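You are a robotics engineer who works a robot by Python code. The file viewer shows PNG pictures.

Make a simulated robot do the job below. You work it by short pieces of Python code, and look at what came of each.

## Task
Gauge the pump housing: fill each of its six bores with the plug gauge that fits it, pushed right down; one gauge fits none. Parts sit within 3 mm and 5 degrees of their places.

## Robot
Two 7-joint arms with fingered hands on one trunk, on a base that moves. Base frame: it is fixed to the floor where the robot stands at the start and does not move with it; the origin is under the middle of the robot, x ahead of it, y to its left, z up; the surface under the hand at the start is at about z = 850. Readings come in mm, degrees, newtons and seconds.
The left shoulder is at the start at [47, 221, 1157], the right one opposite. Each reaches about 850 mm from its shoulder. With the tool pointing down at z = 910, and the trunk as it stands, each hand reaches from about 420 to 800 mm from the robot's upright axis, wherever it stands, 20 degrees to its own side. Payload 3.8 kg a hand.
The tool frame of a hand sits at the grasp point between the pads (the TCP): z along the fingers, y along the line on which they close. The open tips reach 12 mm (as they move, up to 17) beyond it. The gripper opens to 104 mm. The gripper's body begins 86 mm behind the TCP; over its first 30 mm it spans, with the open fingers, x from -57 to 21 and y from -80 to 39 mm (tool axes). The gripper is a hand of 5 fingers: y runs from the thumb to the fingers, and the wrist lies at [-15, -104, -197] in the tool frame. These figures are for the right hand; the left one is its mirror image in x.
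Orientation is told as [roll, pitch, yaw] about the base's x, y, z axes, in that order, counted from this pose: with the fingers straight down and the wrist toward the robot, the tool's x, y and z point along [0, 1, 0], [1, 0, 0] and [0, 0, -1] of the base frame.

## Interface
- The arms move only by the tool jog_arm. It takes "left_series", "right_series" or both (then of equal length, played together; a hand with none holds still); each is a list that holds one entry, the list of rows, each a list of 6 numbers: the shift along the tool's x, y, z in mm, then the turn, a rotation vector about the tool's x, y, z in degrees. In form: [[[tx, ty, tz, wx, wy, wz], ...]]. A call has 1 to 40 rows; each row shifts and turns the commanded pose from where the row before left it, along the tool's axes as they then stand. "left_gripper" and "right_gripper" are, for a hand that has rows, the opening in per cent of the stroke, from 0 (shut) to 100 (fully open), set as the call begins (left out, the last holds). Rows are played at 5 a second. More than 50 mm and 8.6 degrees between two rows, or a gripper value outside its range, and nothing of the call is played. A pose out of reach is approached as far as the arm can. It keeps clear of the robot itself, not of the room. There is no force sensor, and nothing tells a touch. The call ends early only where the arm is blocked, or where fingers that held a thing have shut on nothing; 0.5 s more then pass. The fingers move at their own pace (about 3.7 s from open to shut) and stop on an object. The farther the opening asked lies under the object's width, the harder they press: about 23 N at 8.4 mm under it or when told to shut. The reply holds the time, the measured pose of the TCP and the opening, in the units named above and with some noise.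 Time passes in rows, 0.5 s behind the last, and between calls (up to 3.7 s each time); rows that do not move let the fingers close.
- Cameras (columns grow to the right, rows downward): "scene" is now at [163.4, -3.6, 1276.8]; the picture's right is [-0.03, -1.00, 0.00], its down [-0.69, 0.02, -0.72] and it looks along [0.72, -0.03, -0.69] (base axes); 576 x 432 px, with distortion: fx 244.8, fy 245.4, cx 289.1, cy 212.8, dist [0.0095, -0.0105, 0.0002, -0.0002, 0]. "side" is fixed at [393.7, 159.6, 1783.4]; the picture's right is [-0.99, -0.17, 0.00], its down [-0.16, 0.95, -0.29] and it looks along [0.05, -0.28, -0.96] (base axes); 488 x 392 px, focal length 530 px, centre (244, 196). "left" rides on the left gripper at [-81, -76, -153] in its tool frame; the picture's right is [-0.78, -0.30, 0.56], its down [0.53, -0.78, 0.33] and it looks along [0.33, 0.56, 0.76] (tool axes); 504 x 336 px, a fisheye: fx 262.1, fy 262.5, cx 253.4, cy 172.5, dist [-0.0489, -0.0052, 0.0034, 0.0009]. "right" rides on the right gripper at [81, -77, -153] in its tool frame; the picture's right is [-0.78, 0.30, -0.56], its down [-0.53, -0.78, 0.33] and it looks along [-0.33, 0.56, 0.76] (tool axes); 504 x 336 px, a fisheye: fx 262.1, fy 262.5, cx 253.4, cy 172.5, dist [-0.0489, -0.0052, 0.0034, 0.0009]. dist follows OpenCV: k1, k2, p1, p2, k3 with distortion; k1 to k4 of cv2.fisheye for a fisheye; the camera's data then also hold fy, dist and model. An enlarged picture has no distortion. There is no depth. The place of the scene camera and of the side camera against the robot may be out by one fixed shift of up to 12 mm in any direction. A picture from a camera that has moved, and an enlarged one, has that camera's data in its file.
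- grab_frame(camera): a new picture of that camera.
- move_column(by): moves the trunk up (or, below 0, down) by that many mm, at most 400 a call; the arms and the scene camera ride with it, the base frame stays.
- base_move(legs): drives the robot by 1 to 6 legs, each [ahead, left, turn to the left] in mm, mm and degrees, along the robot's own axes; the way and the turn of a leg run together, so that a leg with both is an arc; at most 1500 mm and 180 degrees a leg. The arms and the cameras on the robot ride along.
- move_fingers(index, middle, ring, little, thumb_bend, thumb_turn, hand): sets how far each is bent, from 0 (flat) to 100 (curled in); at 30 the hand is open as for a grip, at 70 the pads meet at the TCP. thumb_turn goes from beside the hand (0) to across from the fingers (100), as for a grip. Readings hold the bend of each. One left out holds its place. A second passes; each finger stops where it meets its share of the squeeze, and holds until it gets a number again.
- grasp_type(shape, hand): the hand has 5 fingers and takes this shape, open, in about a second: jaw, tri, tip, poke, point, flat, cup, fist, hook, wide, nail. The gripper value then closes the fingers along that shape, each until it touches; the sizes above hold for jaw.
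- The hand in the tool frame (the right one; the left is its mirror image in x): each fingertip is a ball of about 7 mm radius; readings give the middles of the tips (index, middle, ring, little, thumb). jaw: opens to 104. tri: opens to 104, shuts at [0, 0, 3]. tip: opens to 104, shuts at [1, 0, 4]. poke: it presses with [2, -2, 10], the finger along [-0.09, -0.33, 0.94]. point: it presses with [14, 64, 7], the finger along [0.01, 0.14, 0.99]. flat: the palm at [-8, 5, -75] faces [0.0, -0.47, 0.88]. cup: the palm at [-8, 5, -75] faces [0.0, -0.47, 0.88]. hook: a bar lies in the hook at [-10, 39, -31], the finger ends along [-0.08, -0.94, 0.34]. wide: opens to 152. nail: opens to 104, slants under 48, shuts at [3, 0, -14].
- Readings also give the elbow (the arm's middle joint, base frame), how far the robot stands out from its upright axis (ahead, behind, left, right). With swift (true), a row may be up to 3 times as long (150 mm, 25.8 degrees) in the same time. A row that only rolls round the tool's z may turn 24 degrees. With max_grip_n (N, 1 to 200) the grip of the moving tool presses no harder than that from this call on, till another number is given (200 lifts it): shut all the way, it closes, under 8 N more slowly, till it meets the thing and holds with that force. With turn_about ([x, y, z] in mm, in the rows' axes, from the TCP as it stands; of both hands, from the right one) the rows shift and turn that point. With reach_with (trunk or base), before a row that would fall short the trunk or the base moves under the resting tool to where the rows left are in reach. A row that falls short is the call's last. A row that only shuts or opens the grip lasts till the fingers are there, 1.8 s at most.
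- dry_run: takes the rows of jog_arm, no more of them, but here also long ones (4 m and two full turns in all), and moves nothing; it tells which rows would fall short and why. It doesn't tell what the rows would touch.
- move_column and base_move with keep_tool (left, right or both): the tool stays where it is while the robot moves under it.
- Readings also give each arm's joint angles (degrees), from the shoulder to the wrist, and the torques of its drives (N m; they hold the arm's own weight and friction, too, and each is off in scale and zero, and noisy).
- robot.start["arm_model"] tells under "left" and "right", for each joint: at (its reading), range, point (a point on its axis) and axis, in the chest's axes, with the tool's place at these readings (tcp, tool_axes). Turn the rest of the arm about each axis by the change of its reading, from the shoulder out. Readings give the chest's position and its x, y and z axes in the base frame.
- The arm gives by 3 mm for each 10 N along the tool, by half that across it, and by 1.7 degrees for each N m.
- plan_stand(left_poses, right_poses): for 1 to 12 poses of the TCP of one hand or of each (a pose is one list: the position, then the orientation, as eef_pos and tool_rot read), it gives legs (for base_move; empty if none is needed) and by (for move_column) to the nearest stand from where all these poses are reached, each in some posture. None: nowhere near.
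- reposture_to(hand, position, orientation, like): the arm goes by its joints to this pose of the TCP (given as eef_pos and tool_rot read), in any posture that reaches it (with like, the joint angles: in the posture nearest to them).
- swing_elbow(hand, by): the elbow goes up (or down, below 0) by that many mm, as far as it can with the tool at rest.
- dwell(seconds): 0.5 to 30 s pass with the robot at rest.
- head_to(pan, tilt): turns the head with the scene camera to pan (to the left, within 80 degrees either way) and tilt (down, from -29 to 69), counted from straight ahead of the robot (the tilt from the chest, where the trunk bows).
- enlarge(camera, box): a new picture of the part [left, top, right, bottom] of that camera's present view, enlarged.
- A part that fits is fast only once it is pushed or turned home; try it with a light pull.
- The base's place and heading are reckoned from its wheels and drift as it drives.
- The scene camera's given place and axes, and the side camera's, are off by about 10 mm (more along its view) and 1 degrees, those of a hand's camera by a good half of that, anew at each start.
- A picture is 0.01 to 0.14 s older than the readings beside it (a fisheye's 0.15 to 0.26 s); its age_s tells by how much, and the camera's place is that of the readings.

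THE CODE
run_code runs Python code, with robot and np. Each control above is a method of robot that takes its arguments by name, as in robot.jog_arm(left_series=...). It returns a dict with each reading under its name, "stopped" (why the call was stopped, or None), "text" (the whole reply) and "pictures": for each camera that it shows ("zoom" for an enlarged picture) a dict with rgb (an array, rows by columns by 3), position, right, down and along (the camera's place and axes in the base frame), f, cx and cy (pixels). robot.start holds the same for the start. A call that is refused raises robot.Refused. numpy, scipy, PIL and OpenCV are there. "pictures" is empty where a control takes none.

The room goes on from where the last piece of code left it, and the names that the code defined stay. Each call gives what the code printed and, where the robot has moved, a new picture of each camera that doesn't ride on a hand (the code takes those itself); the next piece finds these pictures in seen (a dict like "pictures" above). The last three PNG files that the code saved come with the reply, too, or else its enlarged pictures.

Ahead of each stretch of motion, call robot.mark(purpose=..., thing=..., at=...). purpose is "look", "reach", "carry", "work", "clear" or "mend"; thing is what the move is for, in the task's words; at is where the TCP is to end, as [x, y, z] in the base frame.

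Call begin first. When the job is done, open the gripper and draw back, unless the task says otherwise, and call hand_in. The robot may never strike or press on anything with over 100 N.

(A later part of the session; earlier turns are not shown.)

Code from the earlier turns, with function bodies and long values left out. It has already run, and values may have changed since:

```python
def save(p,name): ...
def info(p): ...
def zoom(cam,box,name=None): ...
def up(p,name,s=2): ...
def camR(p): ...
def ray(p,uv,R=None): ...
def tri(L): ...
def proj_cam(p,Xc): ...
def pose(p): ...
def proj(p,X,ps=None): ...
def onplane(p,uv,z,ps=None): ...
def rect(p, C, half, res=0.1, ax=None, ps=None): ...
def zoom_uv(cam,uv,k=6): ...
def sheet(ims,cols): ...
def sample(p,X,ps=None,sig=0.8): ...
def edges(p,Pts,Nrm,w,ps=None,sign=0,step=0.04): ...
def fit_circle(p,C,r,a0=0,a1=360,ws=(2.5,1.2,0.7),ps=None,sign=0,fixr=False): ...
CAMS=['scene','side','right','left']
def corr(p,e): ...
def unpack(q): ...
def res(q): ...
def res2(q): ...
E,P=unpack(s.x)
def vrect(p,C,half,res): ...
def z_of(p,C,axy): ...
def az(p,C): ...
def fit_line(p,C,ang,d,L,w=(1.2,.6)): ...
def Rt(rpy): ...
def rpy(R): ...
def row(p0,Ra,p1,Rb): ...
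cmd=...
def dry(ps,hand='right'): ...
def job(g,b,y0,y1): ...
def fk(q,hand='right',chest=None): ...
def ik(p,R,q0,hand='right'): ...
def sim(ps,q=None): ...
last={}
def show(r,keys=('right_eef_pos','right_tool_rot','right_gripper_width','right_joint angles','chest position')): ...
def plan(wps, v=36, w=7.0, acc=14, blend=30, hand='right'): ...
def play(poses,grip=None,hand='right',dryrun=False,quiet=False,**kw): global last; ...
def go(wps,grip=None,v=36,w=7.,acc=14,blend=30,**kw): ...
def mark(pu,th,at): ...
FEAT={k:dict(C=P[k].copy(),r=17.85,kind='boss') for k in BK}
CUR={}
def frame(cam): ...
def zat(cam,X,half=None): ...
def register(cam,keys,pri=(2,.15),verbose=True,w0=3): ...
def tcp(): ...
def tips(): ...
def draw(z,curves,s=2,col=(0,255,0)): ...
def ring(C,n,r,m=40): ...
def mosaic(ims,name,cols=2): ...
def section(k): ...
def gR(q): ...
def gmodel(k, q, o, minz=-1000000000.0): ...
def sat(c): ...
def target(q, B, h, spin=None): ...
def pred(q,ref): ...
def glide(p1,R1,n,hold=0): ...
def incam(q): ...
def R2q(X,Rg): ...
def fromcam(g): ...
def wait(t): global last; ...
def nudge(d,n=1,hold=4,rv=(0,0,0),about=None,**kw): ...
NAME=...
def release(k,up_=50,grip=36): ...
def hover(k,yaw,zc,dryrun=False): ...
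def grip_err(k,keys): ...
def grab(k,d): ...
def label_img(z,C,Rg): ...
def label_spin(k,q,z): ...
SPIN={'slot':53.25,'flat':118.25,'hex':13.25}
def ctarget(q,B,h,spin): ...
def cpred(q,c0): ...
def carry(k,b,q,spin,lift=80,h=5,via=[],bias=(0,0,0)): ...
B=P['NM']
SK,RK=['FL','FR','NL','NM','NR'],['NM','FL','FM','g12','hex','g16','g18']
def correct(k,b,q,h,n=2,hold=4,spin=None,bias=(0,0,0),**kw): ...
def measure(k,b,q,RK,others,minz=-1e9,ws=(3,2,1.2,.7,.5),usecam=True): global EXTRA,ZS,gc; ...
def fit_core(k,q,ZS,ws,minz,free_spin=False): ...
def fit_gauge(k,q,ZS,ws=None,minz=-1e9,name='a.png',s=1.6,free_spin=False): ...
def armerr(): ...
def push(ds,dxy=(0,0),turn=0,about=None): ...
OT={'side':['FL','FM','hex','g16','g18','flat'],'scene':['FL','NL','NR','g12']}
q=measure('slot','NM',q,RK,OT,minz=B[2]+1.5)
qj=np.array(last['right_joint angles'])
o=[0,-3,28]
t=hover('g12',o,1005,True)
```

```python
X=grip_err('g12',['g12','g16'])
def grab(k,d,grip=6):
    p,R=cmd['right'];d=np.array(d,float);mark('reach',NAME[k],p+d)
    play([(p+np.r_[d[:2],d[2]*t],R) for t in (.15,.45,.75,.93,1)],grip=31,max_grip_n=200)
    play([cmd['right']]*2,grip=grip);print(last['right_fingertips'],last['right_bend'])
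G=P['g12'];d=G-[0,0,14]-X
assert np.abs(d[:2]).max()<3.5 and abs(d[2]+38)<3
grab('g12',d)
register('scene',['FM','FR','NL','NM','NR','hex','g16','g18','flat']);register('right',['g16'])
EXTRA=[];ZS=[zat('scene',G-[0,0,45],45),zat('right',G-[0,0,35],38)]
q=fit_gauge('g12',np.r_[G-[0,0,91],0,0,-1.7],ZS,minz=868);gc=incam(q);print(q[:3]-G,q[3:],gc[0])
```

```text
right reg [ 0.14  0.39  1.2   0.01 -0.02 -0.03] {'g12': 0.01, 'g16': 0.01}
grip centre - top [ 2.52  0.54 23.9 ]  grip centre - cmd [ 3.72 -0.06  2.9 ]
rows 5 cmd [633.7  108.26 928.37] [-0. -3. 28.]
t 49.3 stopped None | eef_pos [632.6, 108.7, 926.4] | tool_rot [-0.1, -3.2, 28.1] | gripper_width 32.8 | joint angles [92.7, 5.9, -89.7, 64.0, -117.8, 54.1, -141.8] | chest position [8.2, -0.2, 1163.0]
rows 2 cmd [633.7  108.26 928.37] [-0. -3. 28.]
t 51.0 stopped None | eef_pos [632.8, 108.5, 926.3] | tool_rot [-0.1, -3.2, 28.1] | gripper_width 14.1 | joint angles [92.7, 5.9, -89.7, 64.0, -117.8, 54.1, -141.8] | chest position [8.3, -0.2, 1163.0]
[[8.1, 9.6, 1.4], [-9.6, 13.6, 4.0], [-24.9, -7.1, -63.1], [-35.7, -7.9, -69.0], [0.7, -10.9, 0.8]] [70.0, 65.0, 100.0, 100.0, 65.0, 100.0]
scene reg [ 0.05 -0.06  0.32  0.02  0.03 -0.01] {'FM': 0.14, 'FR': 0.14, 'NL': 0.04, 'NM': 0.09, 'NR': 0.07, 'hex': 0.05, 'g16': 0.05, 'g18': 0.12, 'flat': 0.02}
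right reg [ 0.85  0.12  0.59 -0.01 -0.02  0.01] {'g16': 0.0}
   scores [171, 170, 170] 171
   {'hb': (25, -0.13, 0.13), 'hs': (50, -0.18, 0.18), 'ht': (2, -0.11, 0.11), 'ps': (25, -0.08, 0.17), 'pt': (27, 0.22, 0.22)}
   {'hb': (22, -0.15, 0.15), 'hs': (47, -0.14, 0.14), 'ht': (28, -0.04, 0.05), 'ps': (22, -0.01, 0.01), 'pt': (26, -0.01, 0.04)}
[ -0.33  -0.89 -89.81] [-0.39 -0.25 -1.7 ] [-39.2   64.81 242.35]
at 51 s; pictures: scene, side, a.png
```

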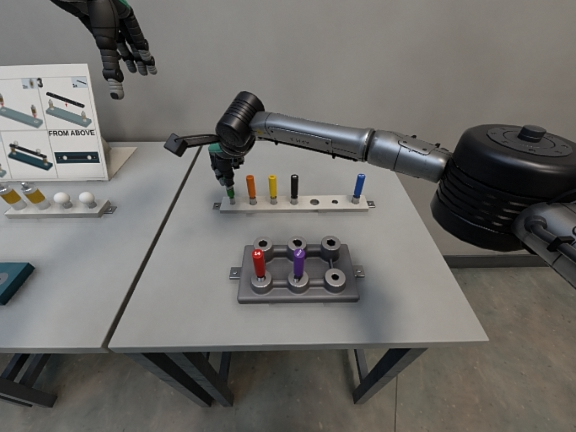

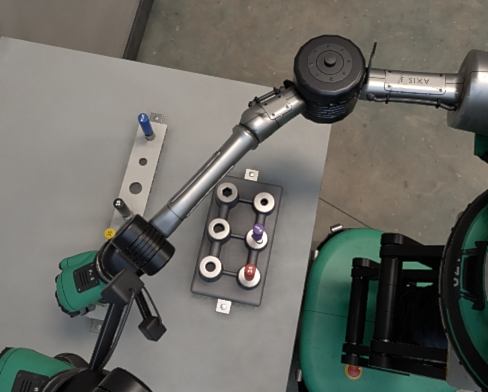

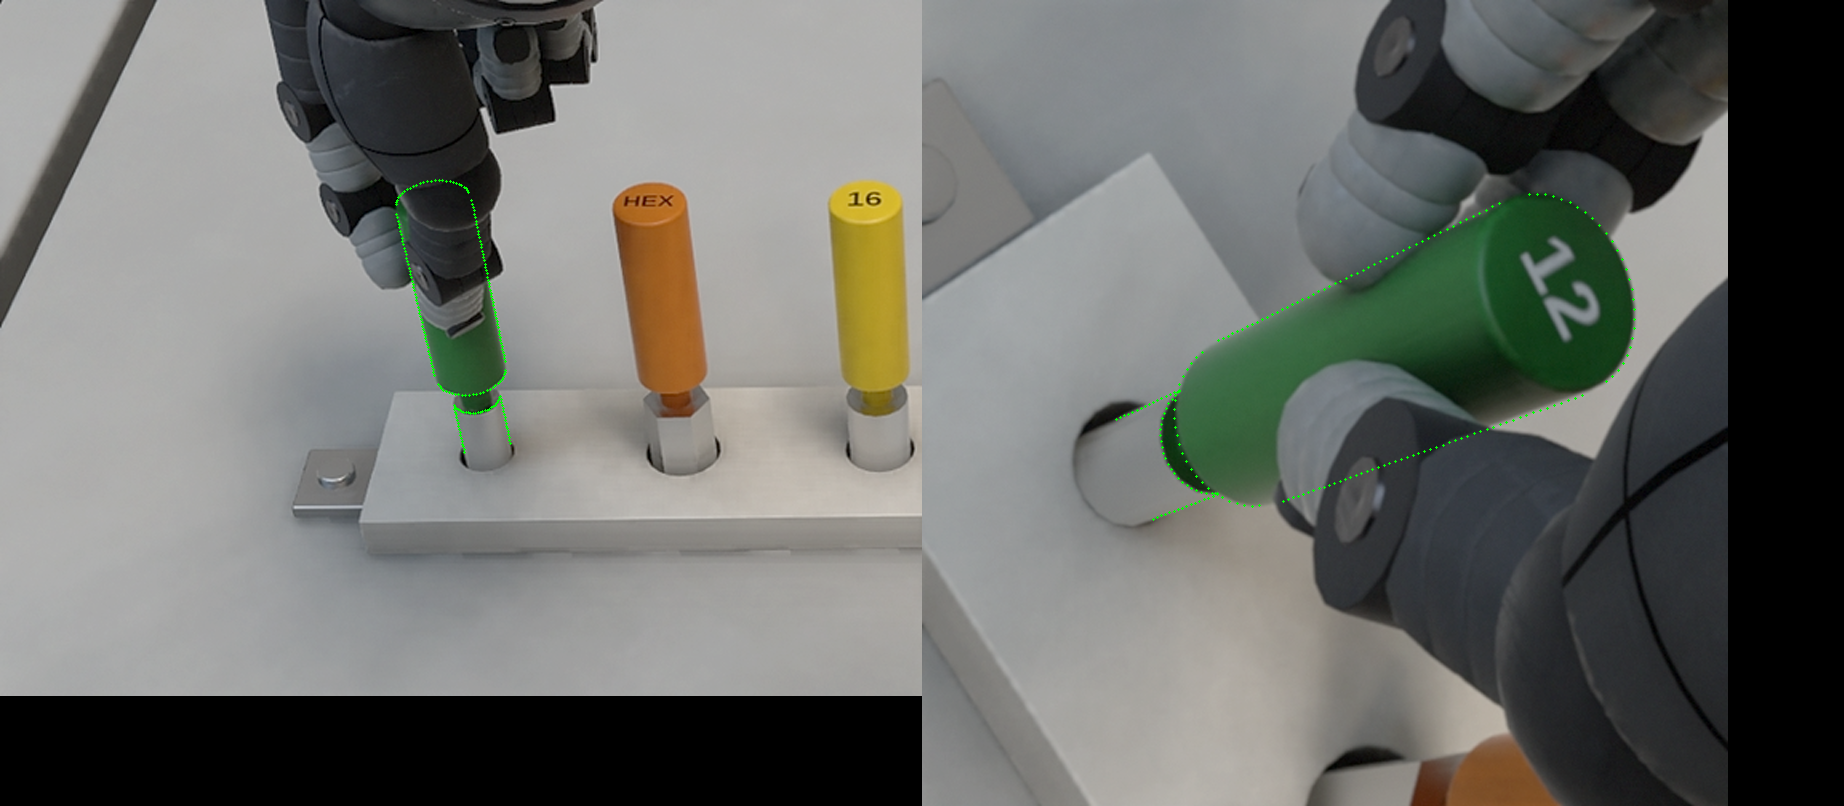

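```python
B=P['NR']
q=carry('g12','NR',q,q[5]+12,h=5,bias=(2.5,1.5,0))
for c in CAMS: frame(c)
up(CUR['right'],'b.png')
RK=['NR','FR','FM','FL','NM','NL','hex','g16'];OT={'side':['FL','FM','NL','hex','g16','g18','flat'],'scene':['FM','NL','NM','NR','hex','g16']}
q=measure('g12','NR',q,RK,OT);armerr()
```

```text
rows 21 cmd [ 397.35 -104.83  969.46] [ 0.46 -2.97 39.98]
t 55.4 stopped None | eef_pos [398.7, -104.8, 968.8] | tool_rot [0.6, -3.1, 40.1] | gripper_width 12.1 | joint angles [92.0, 70.3, -83.8, 139.0, -111.3, 57.2, -145.5] | chest position [8.1, -0.3, 1163.0]
[[8.0, 9.5, 3.2], [-8.7, 12.2, 4.0], [-25.2, -3.8, -65.9], [-37.5, -5.6, -70.4], [0.4, -13.7, 3.5]]
right reg [ 1.23  1.29 -1.06 -0.08  0.07  0.03] {'NR': 0.02, 'FM': 0.08, 'FL': 0.06, 'NM': 0.01, 'NL': 0.08, 'hex': 0.03, 'g16': 0.03}
side reg [-0.03 -0.4   0.    0.02 -0.    0.01] {'FL': 0.02, 'FM': 0.06, 'NL': 0.04, 'hex': 0.04, 'g16': 0.01, 'g18': 0.07, 'flat': 0.02}
scene reg [-0.05 -0.32  0.08  0.04 -0.01  0.01] {'FM': 0.1, 'NL': 0.03, 'NM': 0.09, 'NR': 0.04, 'hex': 0.02, 'g16': 0.01}
   scores [270, 289, 288] 283
   {'hs': (22, -0.27, 0.27), 'ht': (1, -0.29, 0.29), 'pb': (22, -0.17, 0.2), 'ps': (25, 0.14, 0.23), 'pt': (14, -0.08, 0.25)}
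   {'hb': (22, 0.0, 0.05), 'hs': (47, 0.1, 0.1), 'ht': (28, -0.0, 0.0), 'pb': (21, -0.09, 0.09), 'ps': (26, -0.05, 0.08), 'pt': (25, 0.15, 0.15)}
   {'hb': (24, -0.1, 0.1), 'hs': (39, 0.0, 0.06), 'ht': (28, 0.0, 0.04), 'pb': (25, -0.14, 0.14), 'ps': (39, -0.1, 0.1), 'pt': (26, 0.11, 0.11)}
tip-bore [6.6  1.14 2.27] tilt,spin [ 0.18 -2.68 10.27] in cam [-37.33  65.32 245.92] meas-cmd [ 1.35  0.03 -0.66]
arm error at tip [-0.03 -0.84 -1.34]
at 55 s; pictures: scene, side, b.png, a.png
```

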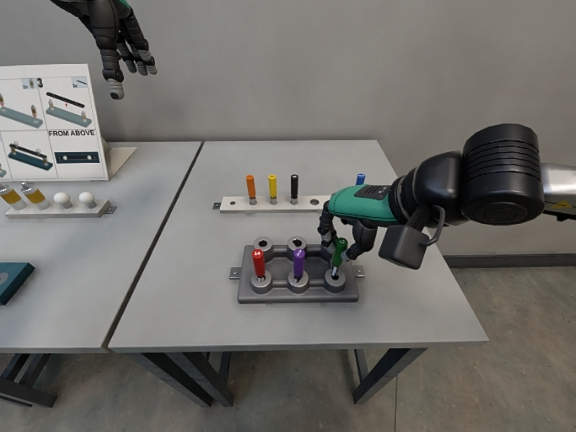

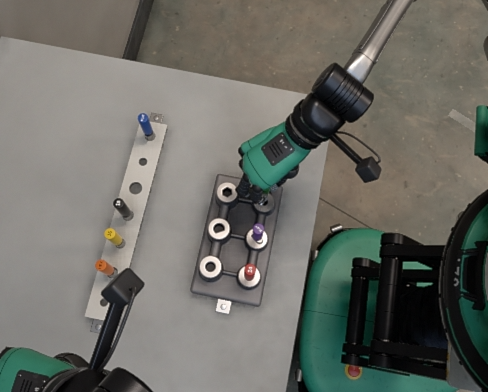

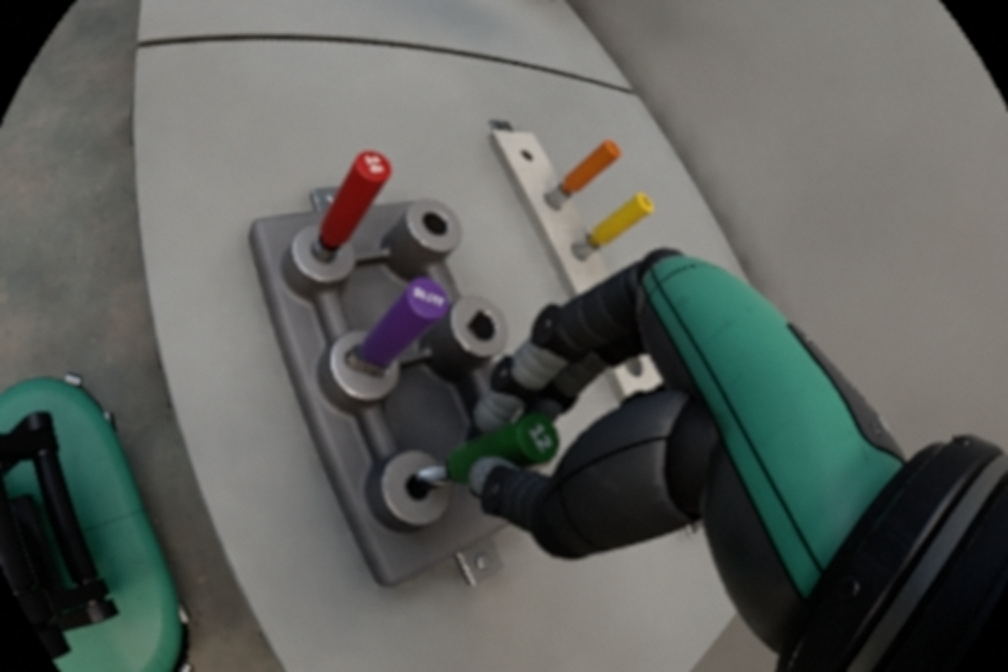

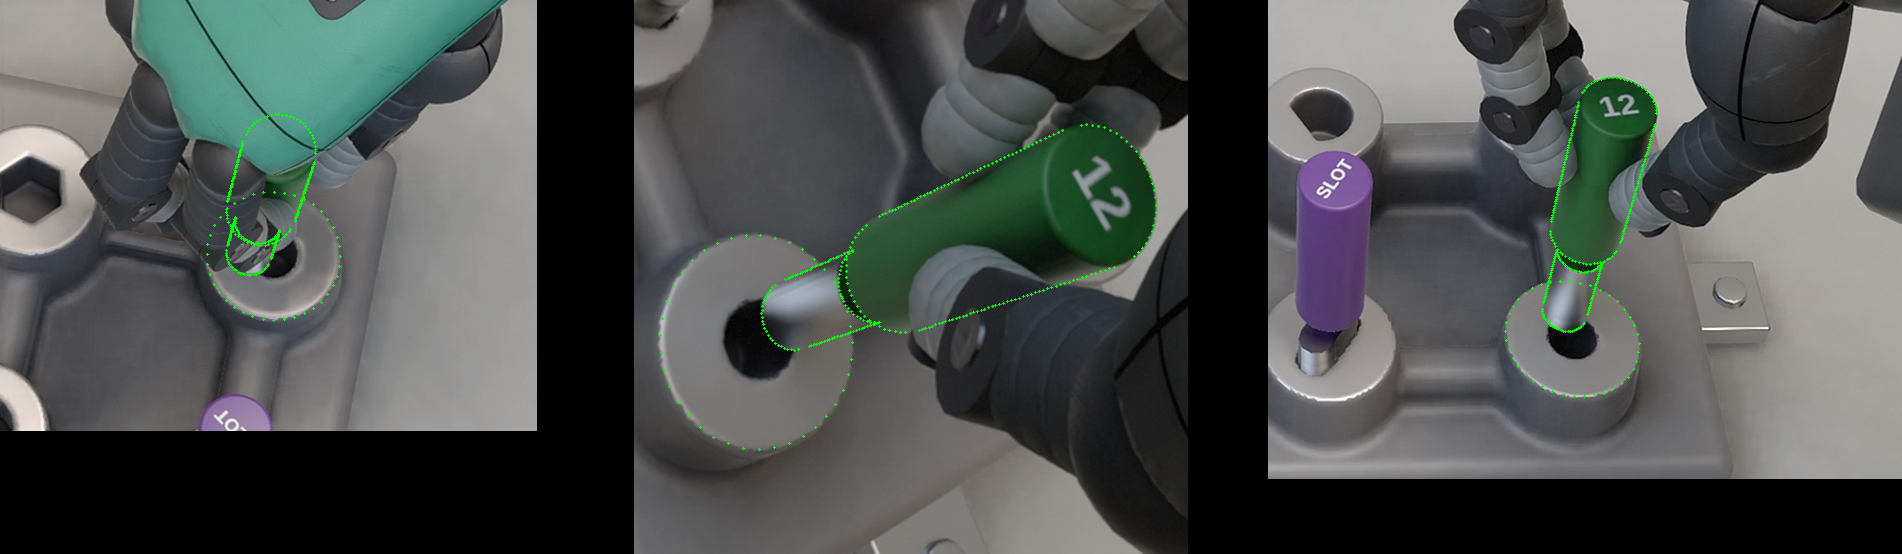

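```python
q=correct('g12','NR',q,2.2,n=3,hold=4)
q=measure('g12','NR',q,RK,OT);armerr()
```

```text
rows 7 cmd [ 394.43 -105.73  969.57] [ 2.05 -0.79 39.92]
t 56.9 stopped None | eef_pos [394.3, -106.6, 969.8] | tool_rot [2.0, -0.8, 40.1] | gripper_width 11.3 | joint angles [92.5, 69.7, -83.3, 137.8, -107.5, 58.9, -146.8] | chest position [8.2, -0.3, 1163.0]
[[8.0, 9.5, 3.2], [-8.7, 12.2, 4.0], [-25.2, -3.8, -65.9], [-37.5, -5.6, -70.4], [0.4, -13.7, 3.5]] [11.4, -0.28, 7.16, 0.05, -0.28, -0.69, 0.18]
right reg [ 0.62  0.69 -2.58 -0.21 -0.1  -0.15] {'NR': 0.07, 'FR': 0.28, 'FM': 0.04, 'FL': 0.05, 'NM': 0.07, 'NL': 0.09, 'hex': 0.05, 'g16': 0.06}
side reg [ 0.02 -0.48  0.03  0.03  0.    0.01] {'FL': 0.02, 'FM': 0.08, 'NL': 0.05, 'hex': 0.04, 'g16': 0.02, 'g18': 0.07, 'flat': 0.02}
scene reg [-0.11 -0.27  0.05  0.03 -0.01  0.01] {'FM': 0.1, 'NL': 0.01, 'NM': 0.11, 'NR': 0.03, 'hex': 0.02, 'g16': 0.01}
   scores [311, 310, 310] 312
   {'hs': (34, -0.04, 0.15), 'ht': (2, 0.04, 0.25), 'pb': (21, -0.21, 0.21), 'ps': (24, -0.15, 0.25), 'pt': (10, -0.11, 0.23)}
   {'hb': (22, -0.05, 0.07), 'hs': (48, 0.03, 0.15), 'ht': (28, 0.0, 0.05), 'pb': (26, -0.25, 0.25), 'ps': (41, -0.05, 0.05), 'pt': (26, 0.0, 0.05)}
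   {'hb': (26, -0.01, 0.05), 'hs': (39, -0.01, 0.04), 'ht': (28, 0.0, 0.05), 'pb': (27, 0.04, 0.04), 'ps': (50, -0.06, 0.09), 'pt': (27, 0.21, 0.21)}
tip-bore [-0.81 -0.39  2.26] tilt,spin [ 0.02  0.76 10.32] in cam [-38.08  65.47 246.27] meas-cmd [-0.13 -0.87  0.23]
arm error at tip [-0.54 -1.47 -0.57]
at 57 s; pictures: scene, side, a.png
```

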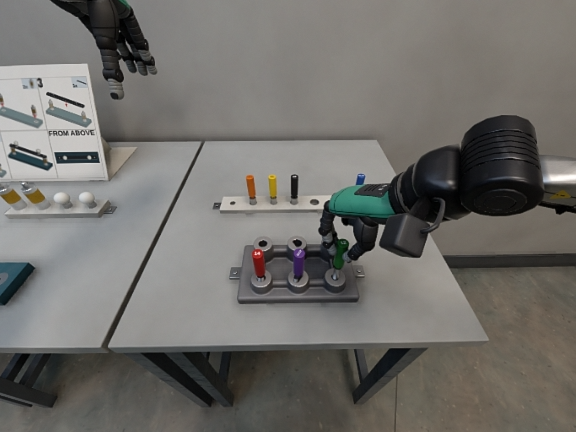

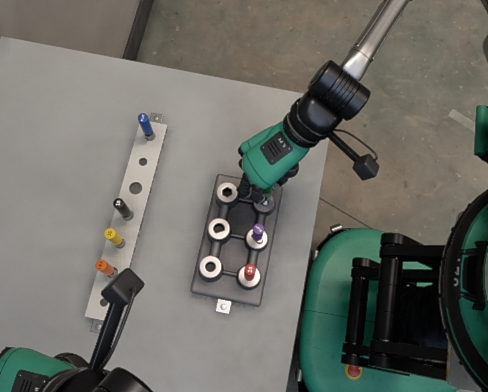

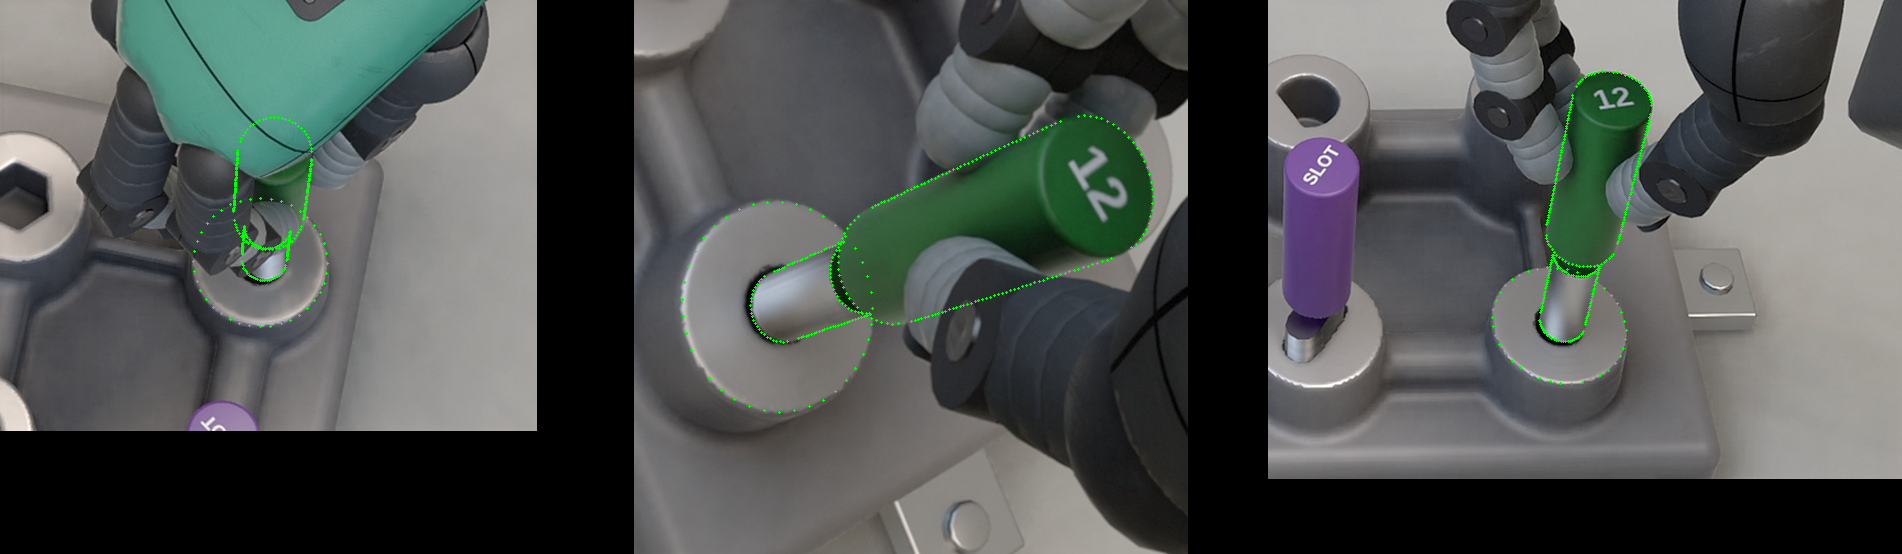

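```python
def ease(k,b,q,steps=2):
    B=P[b];mark('work',NAME[k],cmd['right'][0]-[0,0,20+q[2]-B[2]])
    for i in range(steps):
        e=q[:3]-B
        if e[2]<-.5 or np.hypot(*e[:2])>2.2: break
        final=e[2]<1.5;dz=(-1.1 if final else .9)-e[2]
        nudge(np.r_[-.85*e[:2],dz],n=3 if final else 2,hold=2 if final else 3,rv=(0,0,SPIN[k]-q[5] if k in SPIN else 0),about=q[:3])
        q=measure(k,b,q,RK,OT,minz=B[2]+1.5 if final else -1e9);armerr();print(last['right_joint torques'])
        if final:break
    return q
q=ease('g12','NR',q)
```

```text
rows 5 cmd [ 395.12 -105.4   968.22] [ 2.05 -0.79 39.92]
t 58.0 stopped None | eef_pos [395.4, -105.9, 968.6] | tool_rot [2.0, -0.8, 40.1] | gripper_width 11.2 | joint angles [92.3, 69.6, -83.5, 137.7, -107.8, 58.7, -146.8] | chest position [8.2, -0.3, 1163.0]
right reg [ 0.55  3.08 -1.74 -0.21  0.04  0.02] {'NR': 0.1, 'FR': 0.33, 'FM': 0.03, 'FL': 0.05, 'NM': 0.04, 'NL': 0.07, 'hex': 0.02, 'g16': 0.07}
side reg [ 0.01 -0.43 -0.01  0.03  0.    0.02] {'FL': 0.02, 'FM': 0.09, 'NL': 0.06, 'hex': 0.04, 'g16': 0.02, 'g18': 0.07, 'flat': 0.02}
scene reg [-0.11 -0.27  0.07  0.04 -0.01  0.  ] {'FM': 0.09, 'NL': 0.02, 'NM': 0.08, 'NR': 0.03, 'hex': 0.02, 'g16': 0.01}
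   scores [296, 297, 297] 297
   {'hs': (27, -0.18, 0.23), 'ht': (1, 0.12, 0.12), 'pb': (22, -0.3, 0.3), 'ps': (29, 0.04, 0.16), 'pt': (10, -0.15, 0.23)}
   {'hb': (23, -0.04, 0.09), 'hs': (48, 0.11, 0.16), 'ht': (28, -0.0, 0.05), 'pb': (26, 0.01, 0.2), 'ps': (42, -0.06, 0.11), 'pt': (26, 0.05, 0.05)}
   {'hb': (26, -0.15, 0.15), 'hs': (37, 0.0, 0.05), 'ht': (28, -0.05, 0.1), 'pb': (27, -0.19, 0.24), 'ps': (50, -0.06, 0.06), 'pt': (27, 0.0, 0.05)}
tip-bore [-0.98 -0.25  0.6 ] tilt,spin [ 0.13  1.17 10.3 ] in cam [-38.61  65.26 245.49] meas-cmd [ 0.28 -0.5   0.38]
arm error at tip [-0.57 -1.97 -1.27]
[11.33, -0.61, 7.22, 0.11, -0.26, -0.68, 0.16]
rows 5 cmd [ 395.95 -105.18  966.51] [ 2.05 -0.79 39.92]
t 59.1 stopped None | eef_pos [395.3, -106.0, 965.0] | tool_rot [2.0, -0.8, 40.1] | gripper_width 11.2 | joint angles [94.1, 69.6, -86.0, 137.6, -108.0, 57.7, -146.5] | chest position [7.9, -0.7, 1163.0]
right reg [ 1.85  1.41 -1.95 -0.16 -0.11  0.  ] {'NR': 0.12, 'FR': 0.57, 'FM': 0.02, 'FL': 0.05, 'NM': 0.08, 'NL': 0.07, 'hex': 0.03, 'g16': 0.09}
side reg [-0.04 -0.38 -0.03  0.02 -0.    0.02] {'FL': 0.02, 'FM': 0.08, 'NL': 0.05, 'hex': 0.03, 'g16': 0.02, 'g18': 0.07, 'flat': 0.01}
scene reg [-0.12 -0.21  0.    0.04 -0.02  0.01] {'FM': 0.11, 'NL': 0.04, 'NM': 0.09, 'NR': 0.03, 'hex': 0.04, 'g16': 0.03}
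   scores [251, 249, 251] 250
   {'hs': (34, -0.19, 0.21), 'ht': (1, 0.32, 0.32), 'ps': (27, 0.04, 0.11), 'pt': (11, -0.0, 0.24)}
   {'hb': (23, -0.01, 0.06), 'hs': (48, 0.16, 0.2), 'ht': (29, -0.1, 0.11), 'ps': (36, -0.0, 0.1), 'pt': (26, 0.04, 0.05)}
   {'hb': (26, -0.21, 0.21), 'hs': (43, -0.09, 0.1), 'ht': (28, -0.05, 0.1), 'ps': (50, -0.05, 0.1), 'pt': (27, -0.06, 0.11)}
tip-bore [-0.65 -0.13 -1.17] tilt,spin [ 0.21  1.28 10.3 ] in cam [-38.68  65.23 245.46] meas-cmd [-0.65 -0.82 -1.51]
arm error at tip [-1.01 -2.12 -1.33]
[11.24, -0.17, 7.26, 0.22, -0.25, -0.63, 0.18]
at 59 s; pictures: scene, side, a.png
```

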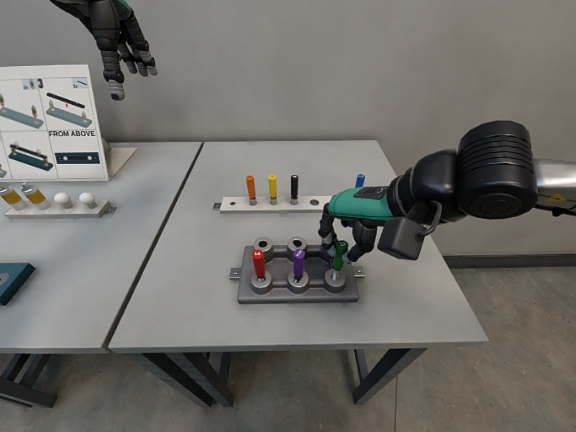

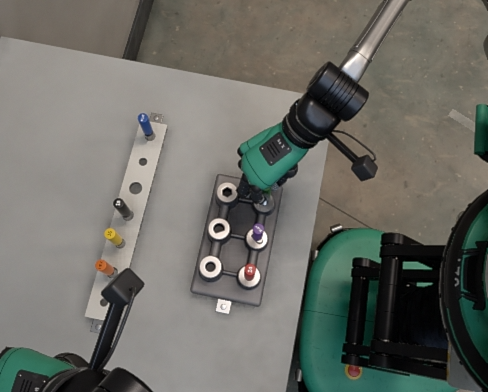

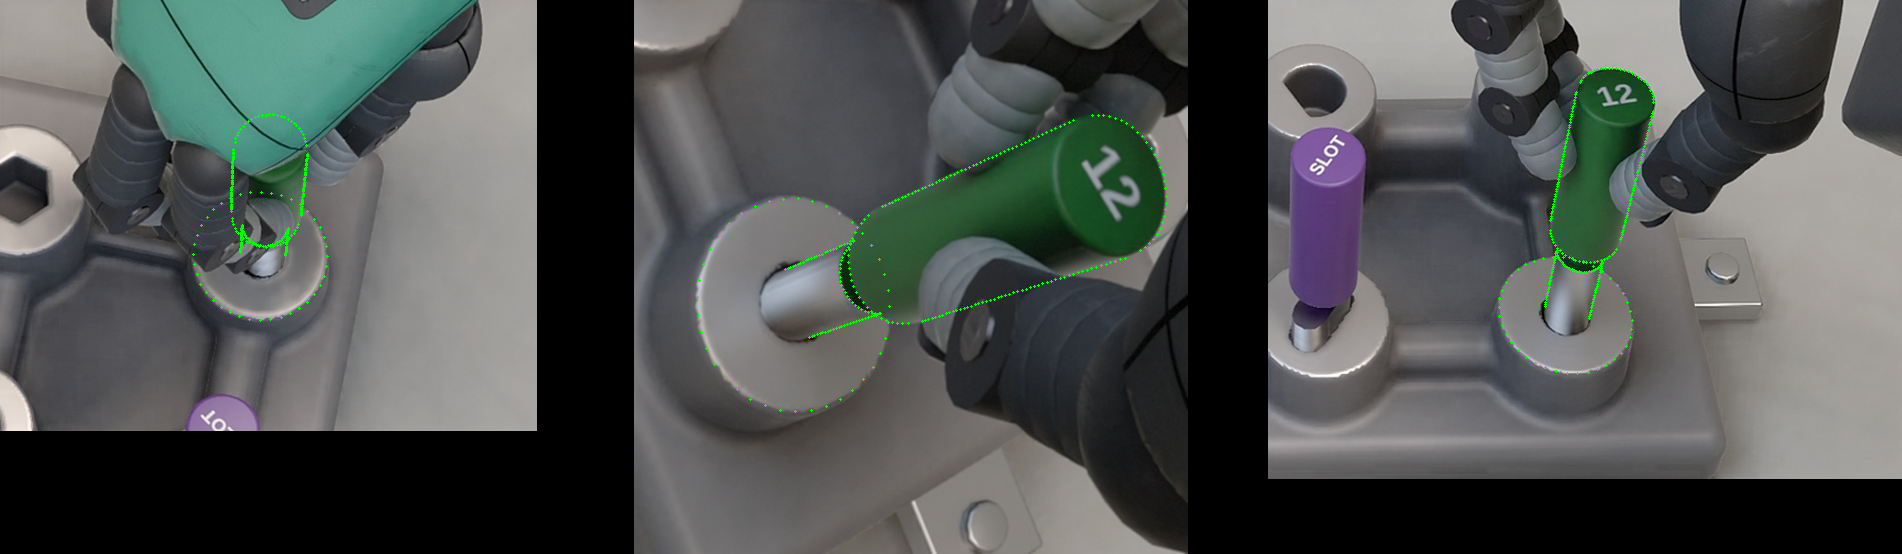

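```python
push([1.2,3,6],dxy=(0,.2))
RK=['NR','FM','FL','NM','NL','hex','g16']
q=measure('g12','NR',q,RK,OT,minz=B[2]+1.5);armerr()
def home(k,b,q,dxy=(0,0)):
    rest=q[2]-P[b][2]+19.5+2.2
    push([rest*t for t in (.22,.5,.75,.92,1,1)],dxy=dxy)
    q=measure(k,b,q,RK,OT,minz=P[b][2]+1.5);armerr();return q
if q[2]-B[2]<-4.5: q=home('g12','NR',q)
```

```text
rows 3 cmd [ 395.95 -105.03  960.51] [ 2.05 -0.79 39.92]
t 60.0 stopped None | eef_pos [395.9, -106.0, 960.3] | tool_rot [2.0, -0.8, 40.1] | gripper_width 11.2 | joint angles [93.4, 69.3, -86.4, 137.4, -109.2, 57.2, -146.2] | chest position [7.8, -0.7, 1163.0]
[[8.0, 9.5, 3.2], [-8.7, 12.2, 4.0], [-25.2, -3.8, -65.9], [-37.5, -5.6, -70.4], [0.4, -13.7, 3.5]] [11.22, -0.79, 7.13, 0.16, -0.32, -0.74, 0.22]
right reg [ 2.1   1.52 -0.2  -0.07  0.05 -0.03] {'NR': 0.01, 'FM': 0.08, 'FL': 0.07, 'NM': 0.03, 'NL': 0.07, 'hex': 0.04, 'g16': 0.02}
side reg [-0.02 -0.44  0.01  0.03 -0.    0.02] {'FL': 0.02, 'FM': 0.08, 'NL': 0.05, 'hex': 0.04, 'g16': 0.02, 'g18': 0.07, 'flat': 0.02}
scene reg [-0.2  -0.19 -0.09  0.03 -0.03  0.01] {'FM': 0.1, 'NL': 0.02, 'NM': 0.09, 'NR': 0.02, 'hex': 0.04, 'g16': 0.03}
   scores [192, 183, 183] 193
   {'hs': (29, -0.04, 0.11), 'ht': (1, 0.19, 0.19), 'ps': (15, 0.03, 0.08), 'pt': (11, -0.18, 0.23)}
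   {'hb': (25, -0.15, 0.36), 'hs': (46, 0.05, 0.15), 'ht': (14, 0.34, 0.34), 'ps': (31, -0.15, 0.15), 'pt': (24, -0.4, 0.4)}
   {'hb': (27, -0.1, 0.1), 'hs': (48, -0.12, 0.12), 'ht': (28, -0.16, 0.16), 'ps': (37, -0.06, 0.09), 'pt': (27, 0.06, 0.06)}
tip-bore [ 0.07  0.18 -6.7 ] tilt,spin [-0.21  1.26 10.34] in cam [-39.29  66.45 246.91] meas-cmd [-0.05 -0.97 -0.21]
arm error at tip [-0.44 -1.31  1.02]
rows 6 cmd [ 395.95 -105.03  945.51] [ 2.05 -0.79 39.92]
t 61.7 stopped None | eef_pos [396.6, -106.1, 947.0] | tool_rot [2.0, -0.8, 40.2] | gripper_width 11.2 | joint angles [91.6, 69.3, -87.5, 137.3, -112.0, 55.8, -145.7] | chest position [7.4, -0.6, 1163.1]
[[8.0, 9.5, 3.2], [-8.7, 12.2, 4.0], [-25.2, -3.8, -65.9], [-37.5, -5.6, -70.4], [-0.2, -12.9, 1.9]] [10.47, -0.34, 6.1, 0.21, -0.23, -0.38, 0.14]
right reg [ 1.72  2.19 -1.54 -0.03 -0.03 -0.07] {'NR': 0.04, 'FM': 0.04, 'FL': 0.07, 'NM': 0.08, 'NL': 0.08, 'hex': 0.03, 'g16': 0.05}
side reg [-0.02 -0.41 -0.    0.02 -0.    0.02] {'FL': 0.02, 'FM': 0.09, 'NL': 0.06, 'hex': 0.04, 'g16': 0.02, 'g18': 0.07, 'flat': 0.01}
scene reg [-0.03 -0.3   0.03  0.04  0.    0.01] {'FM': 0.1, 'NL': 0.03, 'NM': 0.11, 'NR': 0.04, 'hex': 0.05, 'g16': 0.02}
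   scores [197, 200, 147] 200
   {'hs': (30, -0.02, 0.2), 'ps': (1, -0.35, 0.35), 'pt': (9, 0.05, 0.3)}
   {'hb': (26, -0.05, 0.05), 'hs': (54, 0.0, 0.15), 'ht': (28, 0.05, 0.05), 'ps': (6, -0.05, 0.05), 'pt': (26, 0.05, 0.05)}
   {'hb': (27, -0.1, 0.1), 'hs': (46, -0.23, 0.25), 'ht': (27, -0.14, 0.14), 'ps': (9, 0.0, 0.1), 'pt': (27, -0.0, 0.05)}
tip-bore [  0.22  -0.2  -20.41] tilt,spin [-0.45  1.66 10.34] in cam [-38.08  66.12 245.48] meas-cmd [ 0.65 -1.07  1.49]
arm error at tip [-0.35 -1.3   0.46]
at 62 s; pictures: scene, side, a.png
```

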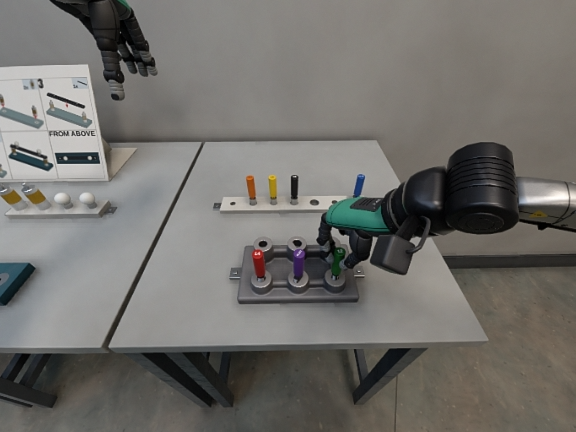

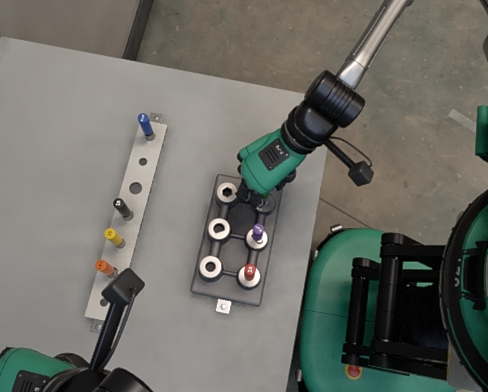

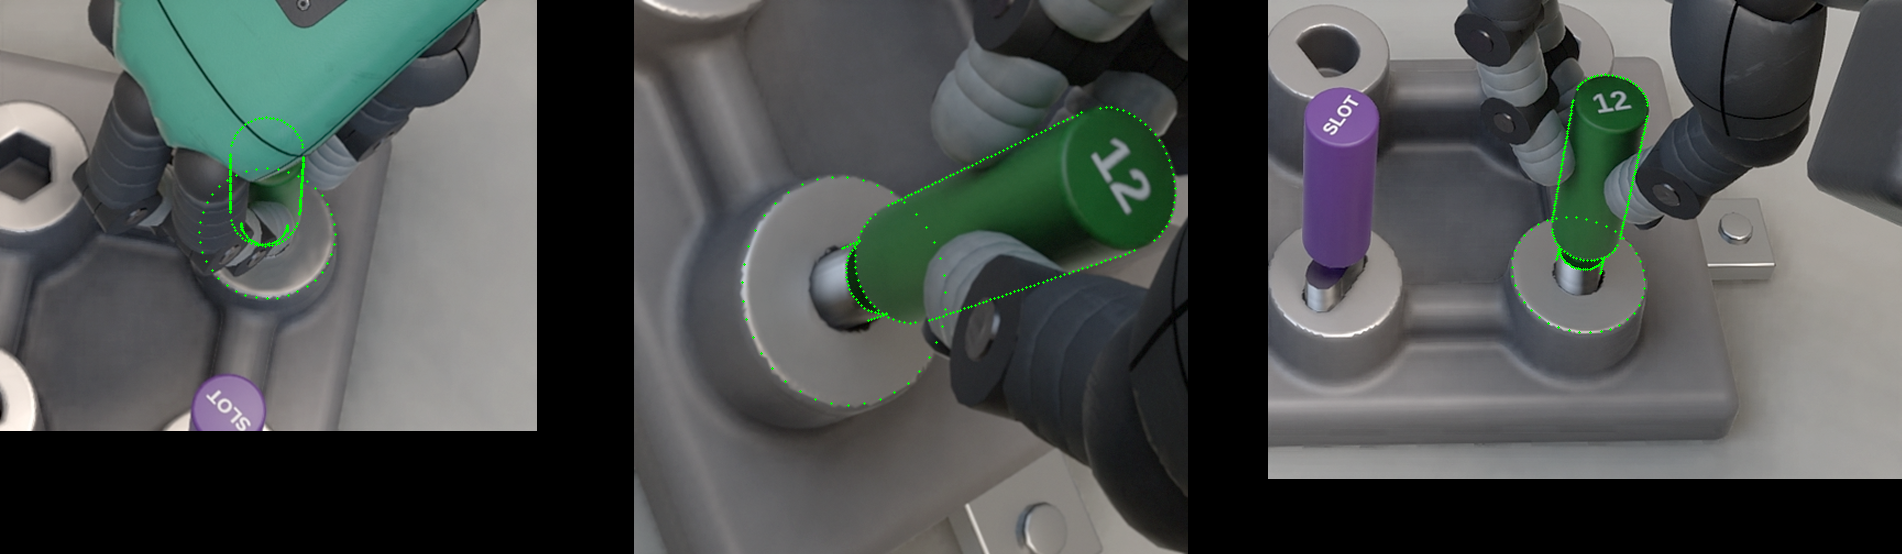

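```python
release('g12',up_=50)
qj=np.array(last['right_joint angles'])
for y in (-70,-76,-82,-90):
    j=job('flat','FM',y,y+120);print(y,dry(j).split('\n')[0]);sim([j[1],j[2],j[4]],qj)
```

```text
rows 5 cmd [ 395.95 -105.03  995.51] [ 2.05 -0.79 39.92]
t 64.1 stopped None | eef_pos [397.4, -106.2, 995.9] | tool_rot [2.0, -0.8, 40.2] | gripper_width 36.9 | joint angles [96.4, 68.9, -82.0, 136.8, -102.6, 61.2, -147.6] | chest position [7.6, -0.6, 1163.1]
-70 every row is in reach
[ 628.08 -203.66  929.27] -70 [  92.   25.  -87.   69. -129.  103.  -70.] 0.0 elbow [ 323. -318. 1135.]
[ 628.08 -203.66  999.27] -70 [  99.   25.  -85.   69. -126.  109.  -73.] 0.0 elbow [ 324. -317. 1166.]
[465.93 -42.49 963.22] 50 [  91.   49.  -83.  117. -105.   59. -159.] 0.0 elbow [ 258. -424. 1139.]
-76 every row is in reach
[ 628.08 -203.66  929.27] -76 [  92.   23.  -87.   65. -128.  106.  -66.] 0.0 elbow [ 327. -306. 1135.]
[ 628.08 -203.66  999.27] -76 [  99.   22.  -85.   65. -126.  111.  -70.] 0.0 elbow [ 328. -305. 1166.]
[465.93 -42.49 963.22] 44 [  92.   49.  -84.  119. -109.   60. -150.] 0.0 elbow [ 259. -422. 1141.]
-82 every row is in reach
[ 628.08 -203.66  929.27] -82 [  92.   20.  -87.   61. -127.  108.  -63.] 0.0 elbow [ 330. -293. 1134.]
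[ 628.08 -203.66  999.27] -82 [  99.   20.  -85.   60. -126.  113.  -66.] 0.0 elbow [ 331. -292. 1166.]
[465.93 -42.49 963.22] 38 [  93.   49.  -85.  120. -114.   63. -142.] 0.0 elbow [ 262. -420. 1143.]
-90 every row is in reach
[ 628.08 -203.66  929.27] -90 [  92.   16.  -86.   54. -126.  111.  -58.] 0.0 elbow [ 334. -274. 1134.]
[ 628.08 -203.66  999.27] -90 [ 100.   16.  -87.   53. -122.  115.  -61.] 0.0 elbow [ 335. -274. 1172.]
[465.93 -42.49 963.22] 30 [  96.   47.  -88.  122. -118.   66. -130.] 0.0 elbow [ 266. -416. 1154.]
at 64 s; pictures: scene, side
```

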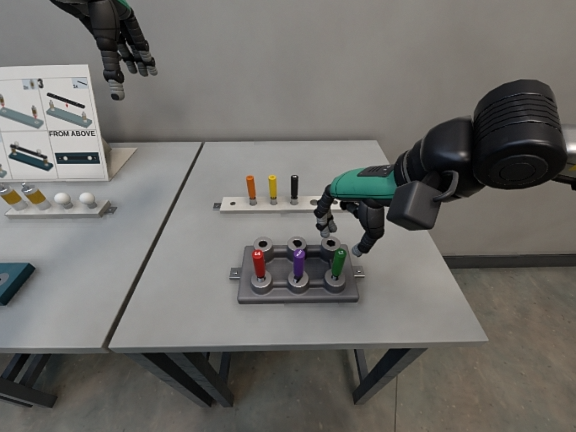

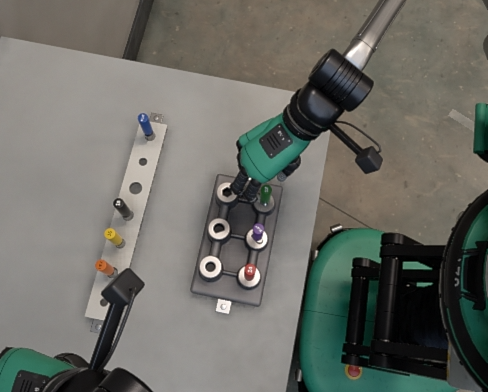

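```python
o=[0,-1,-78]
t=hover('flat',o,1000,True);print(t)
if t.startswith('every'):
    hover('flat',o,1000)
    up(frame('right'),'b.png')
    X=grip_err('flat',['flat','g18','g16'])
```

```text
every row is in reach
right fingertips at the last pose, as now bent (base frame): [[640.0, -228.0, 962.0], [623.0, -231.0, 962.0], [600.0, -201.0, 1020.0], [588.0, -203.0, 1027.0], [621.0, -177.0, 962.0]]
rows 24 cmd [ 626.88 -203.06  966.27] [  0.  -1. -78.]
t 69.0 stopped None | eef_pos [627.3, -203.9, 965.3] | tool_rot [-0.1, -1.0, -77.9] | gripper_width 36.9 | joint angles [101.4, 21.7, -96.5, 64.7, -118.0, 105.9, -63.4] | chest position [7.9, -0.5, 1163.3]
numpy/_core/fromnumeric.py:3860: RuntimeWarning: Mean of empty slice.
  return _methods._mean(a, axis=axis, dtype=dtype,
numpy/_core/_methods.py:144: RuntimeWarning: invalid value encountered in scalar divide
  ret = ret.dtype.type(ret / rcount)
right reg [-2.15  0.34  0.51  0.    0.04 -0.02] {'flat': 0.0}
grip centre - top [-1.84 -1.76 23.46]  grip centre - cmd [-0.64 -2.36  2.46]
at 69 s; pictures: scene, side, b.png
```

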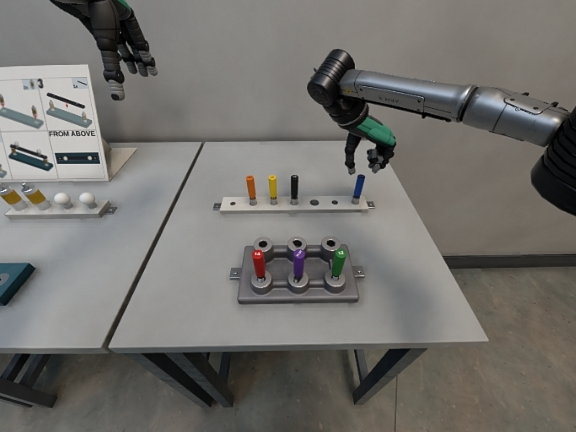

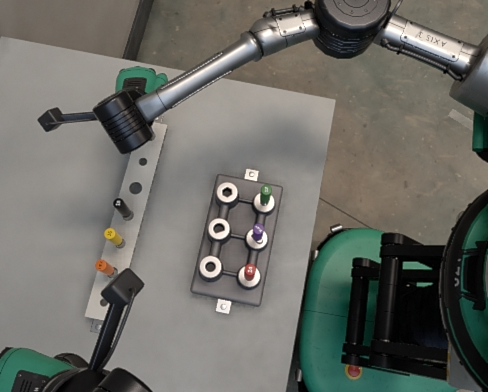

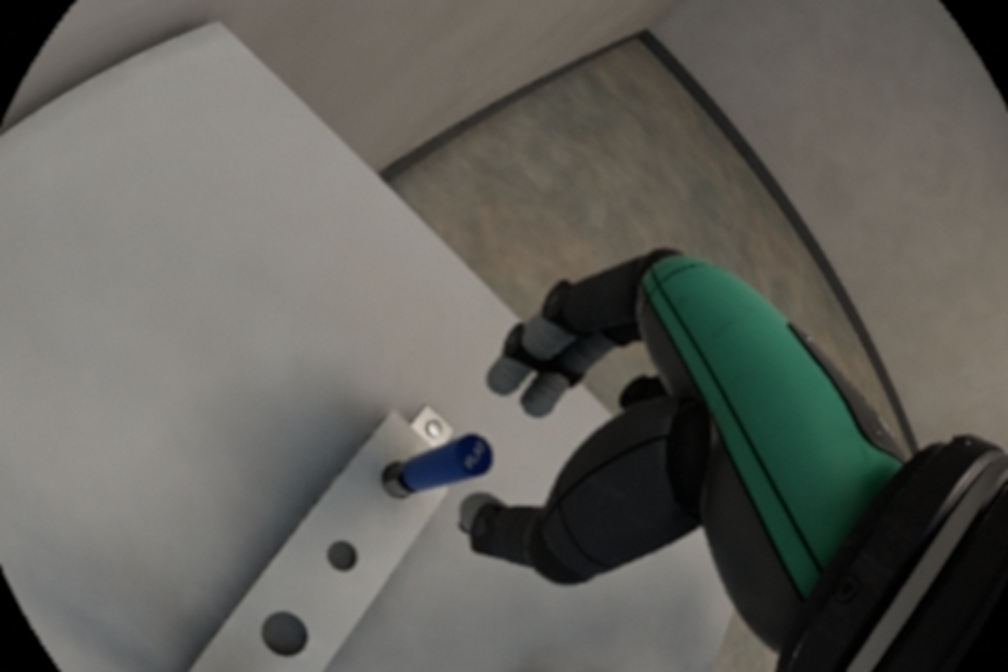

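```python
import warnings;warnings.filterwarnings('ignore')
G=P['flat'];d=G-[0,0,14]-X
grab('flat',d)
register('scene',['FM','FR','NL','NM','NR','hex','g16','g18'])
for k,r0 in (('g14',8),('slot',12)):
    C,r,e,fr=fit_circle(zat('scene',np.r_[P[k][:2],866.1]),np.r_[P[k][:2],866.1],r0,ws=(1.2,.7));print(k,C[:2]-P[k][:2],r,e)
    FEAT['h'+k]=dict(C=np.r_[P[k][:2],866.1],r=r,kind='boss')
register('right',['hg14','hslot'])
EXTRA=[];ZS=[zat('scene',G-[0,0,45],45),zat('right',G-[0,0,35],38)]
q=fit_gauge('flat',np.r_[G-[0,0,91],0,0,-1.7],ZS,minz=868);gc=incam(q);print(q[:3]-G,q[3:],gc[0]);armerr()
```

```text
rows 5 cmd [ 628.72 -201.3   928.81] [  0.  -1. -78.]
t 70.5 stopped None | eef_pos [628.2, -201.7, 928.3] | tool_rot [-0.1, -1.0, -77.9] | gripper_width 33.2 | joint angles [98.1, 20.8, -97.8, 63.4, -119.1, 102.8, -61.7] | chest position [7.8, -0.5, 1163.3]
rows 2 cmd [ 628.72 -201.3   928.81] [  0.  -1. -78.]
t 72.5 stopped None | eef_pos [628.6, -201.0, 928.6] | tool_rot [-0.1, -1.1, -77.9] | gripper_width 13.8 | joint angles [98.2, 20.6, -97.8, 63.2, -119.1, 102.9, -61.8] | chest position [7.9, -0.6, 1163.3]
[[8.2, 12.0, 3.2], [-8.7, 14.6, 3.9], [-25.7, -5.4, -65.0], [-36.8, -5.7, -70.3], [0.5, -10.9, 1.5]] [67.0, 65.0, 100.0, 100.0, 66.0, 100.0]
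scene reg [ 0.23 -0.36  0.45  0.04  0.04  0.02] {'FM': 0.14, 'FR': 0.09, 'NL': 0.04, 'NM': 0.11, 'NR': 0.01, 'hex': 0.09, 'g16': 0.01, 'g18': 0.1}
g14 [-0.36  0.2 ] 8.001288341195574 0.05945028673971553
slot [-0.42  0.18] 11.872514743773534 0.06592261554057899
right reg [-1.49 -0.29  0.69  0.01  0.03  0.05] {'hg14': 0.02, 'hslot': 0.03}
   label spin [-7.53 -7.49  0.89  0.86]
   scores [195, 182, 182] 182
   {'hb': (27, -0.22, 0.22), 'hs': (83, -0.1, 0.15), 'ht': (28, -0.23, 0.23), 'ps': (14, -0.15, 0.15), 'pt': (27, 0.04, 0.09)}
   {'hb': (26, -0.25, 0.25), 'hs': (31, -0.04, 0.06), 'ht': (29, -0.04, 0.04), 'ps': (19, 0.0, 0.05), 'pt': (28, -0.2, 0.2)}
[ -0.46   1.17 -89.56] [-0.07  1.13 -7.51] [-39.86  62.81 245.88]
arm error at tip [-2.09  1.45  1.78]
at 73 s; pictures: scene, side, a.png
```

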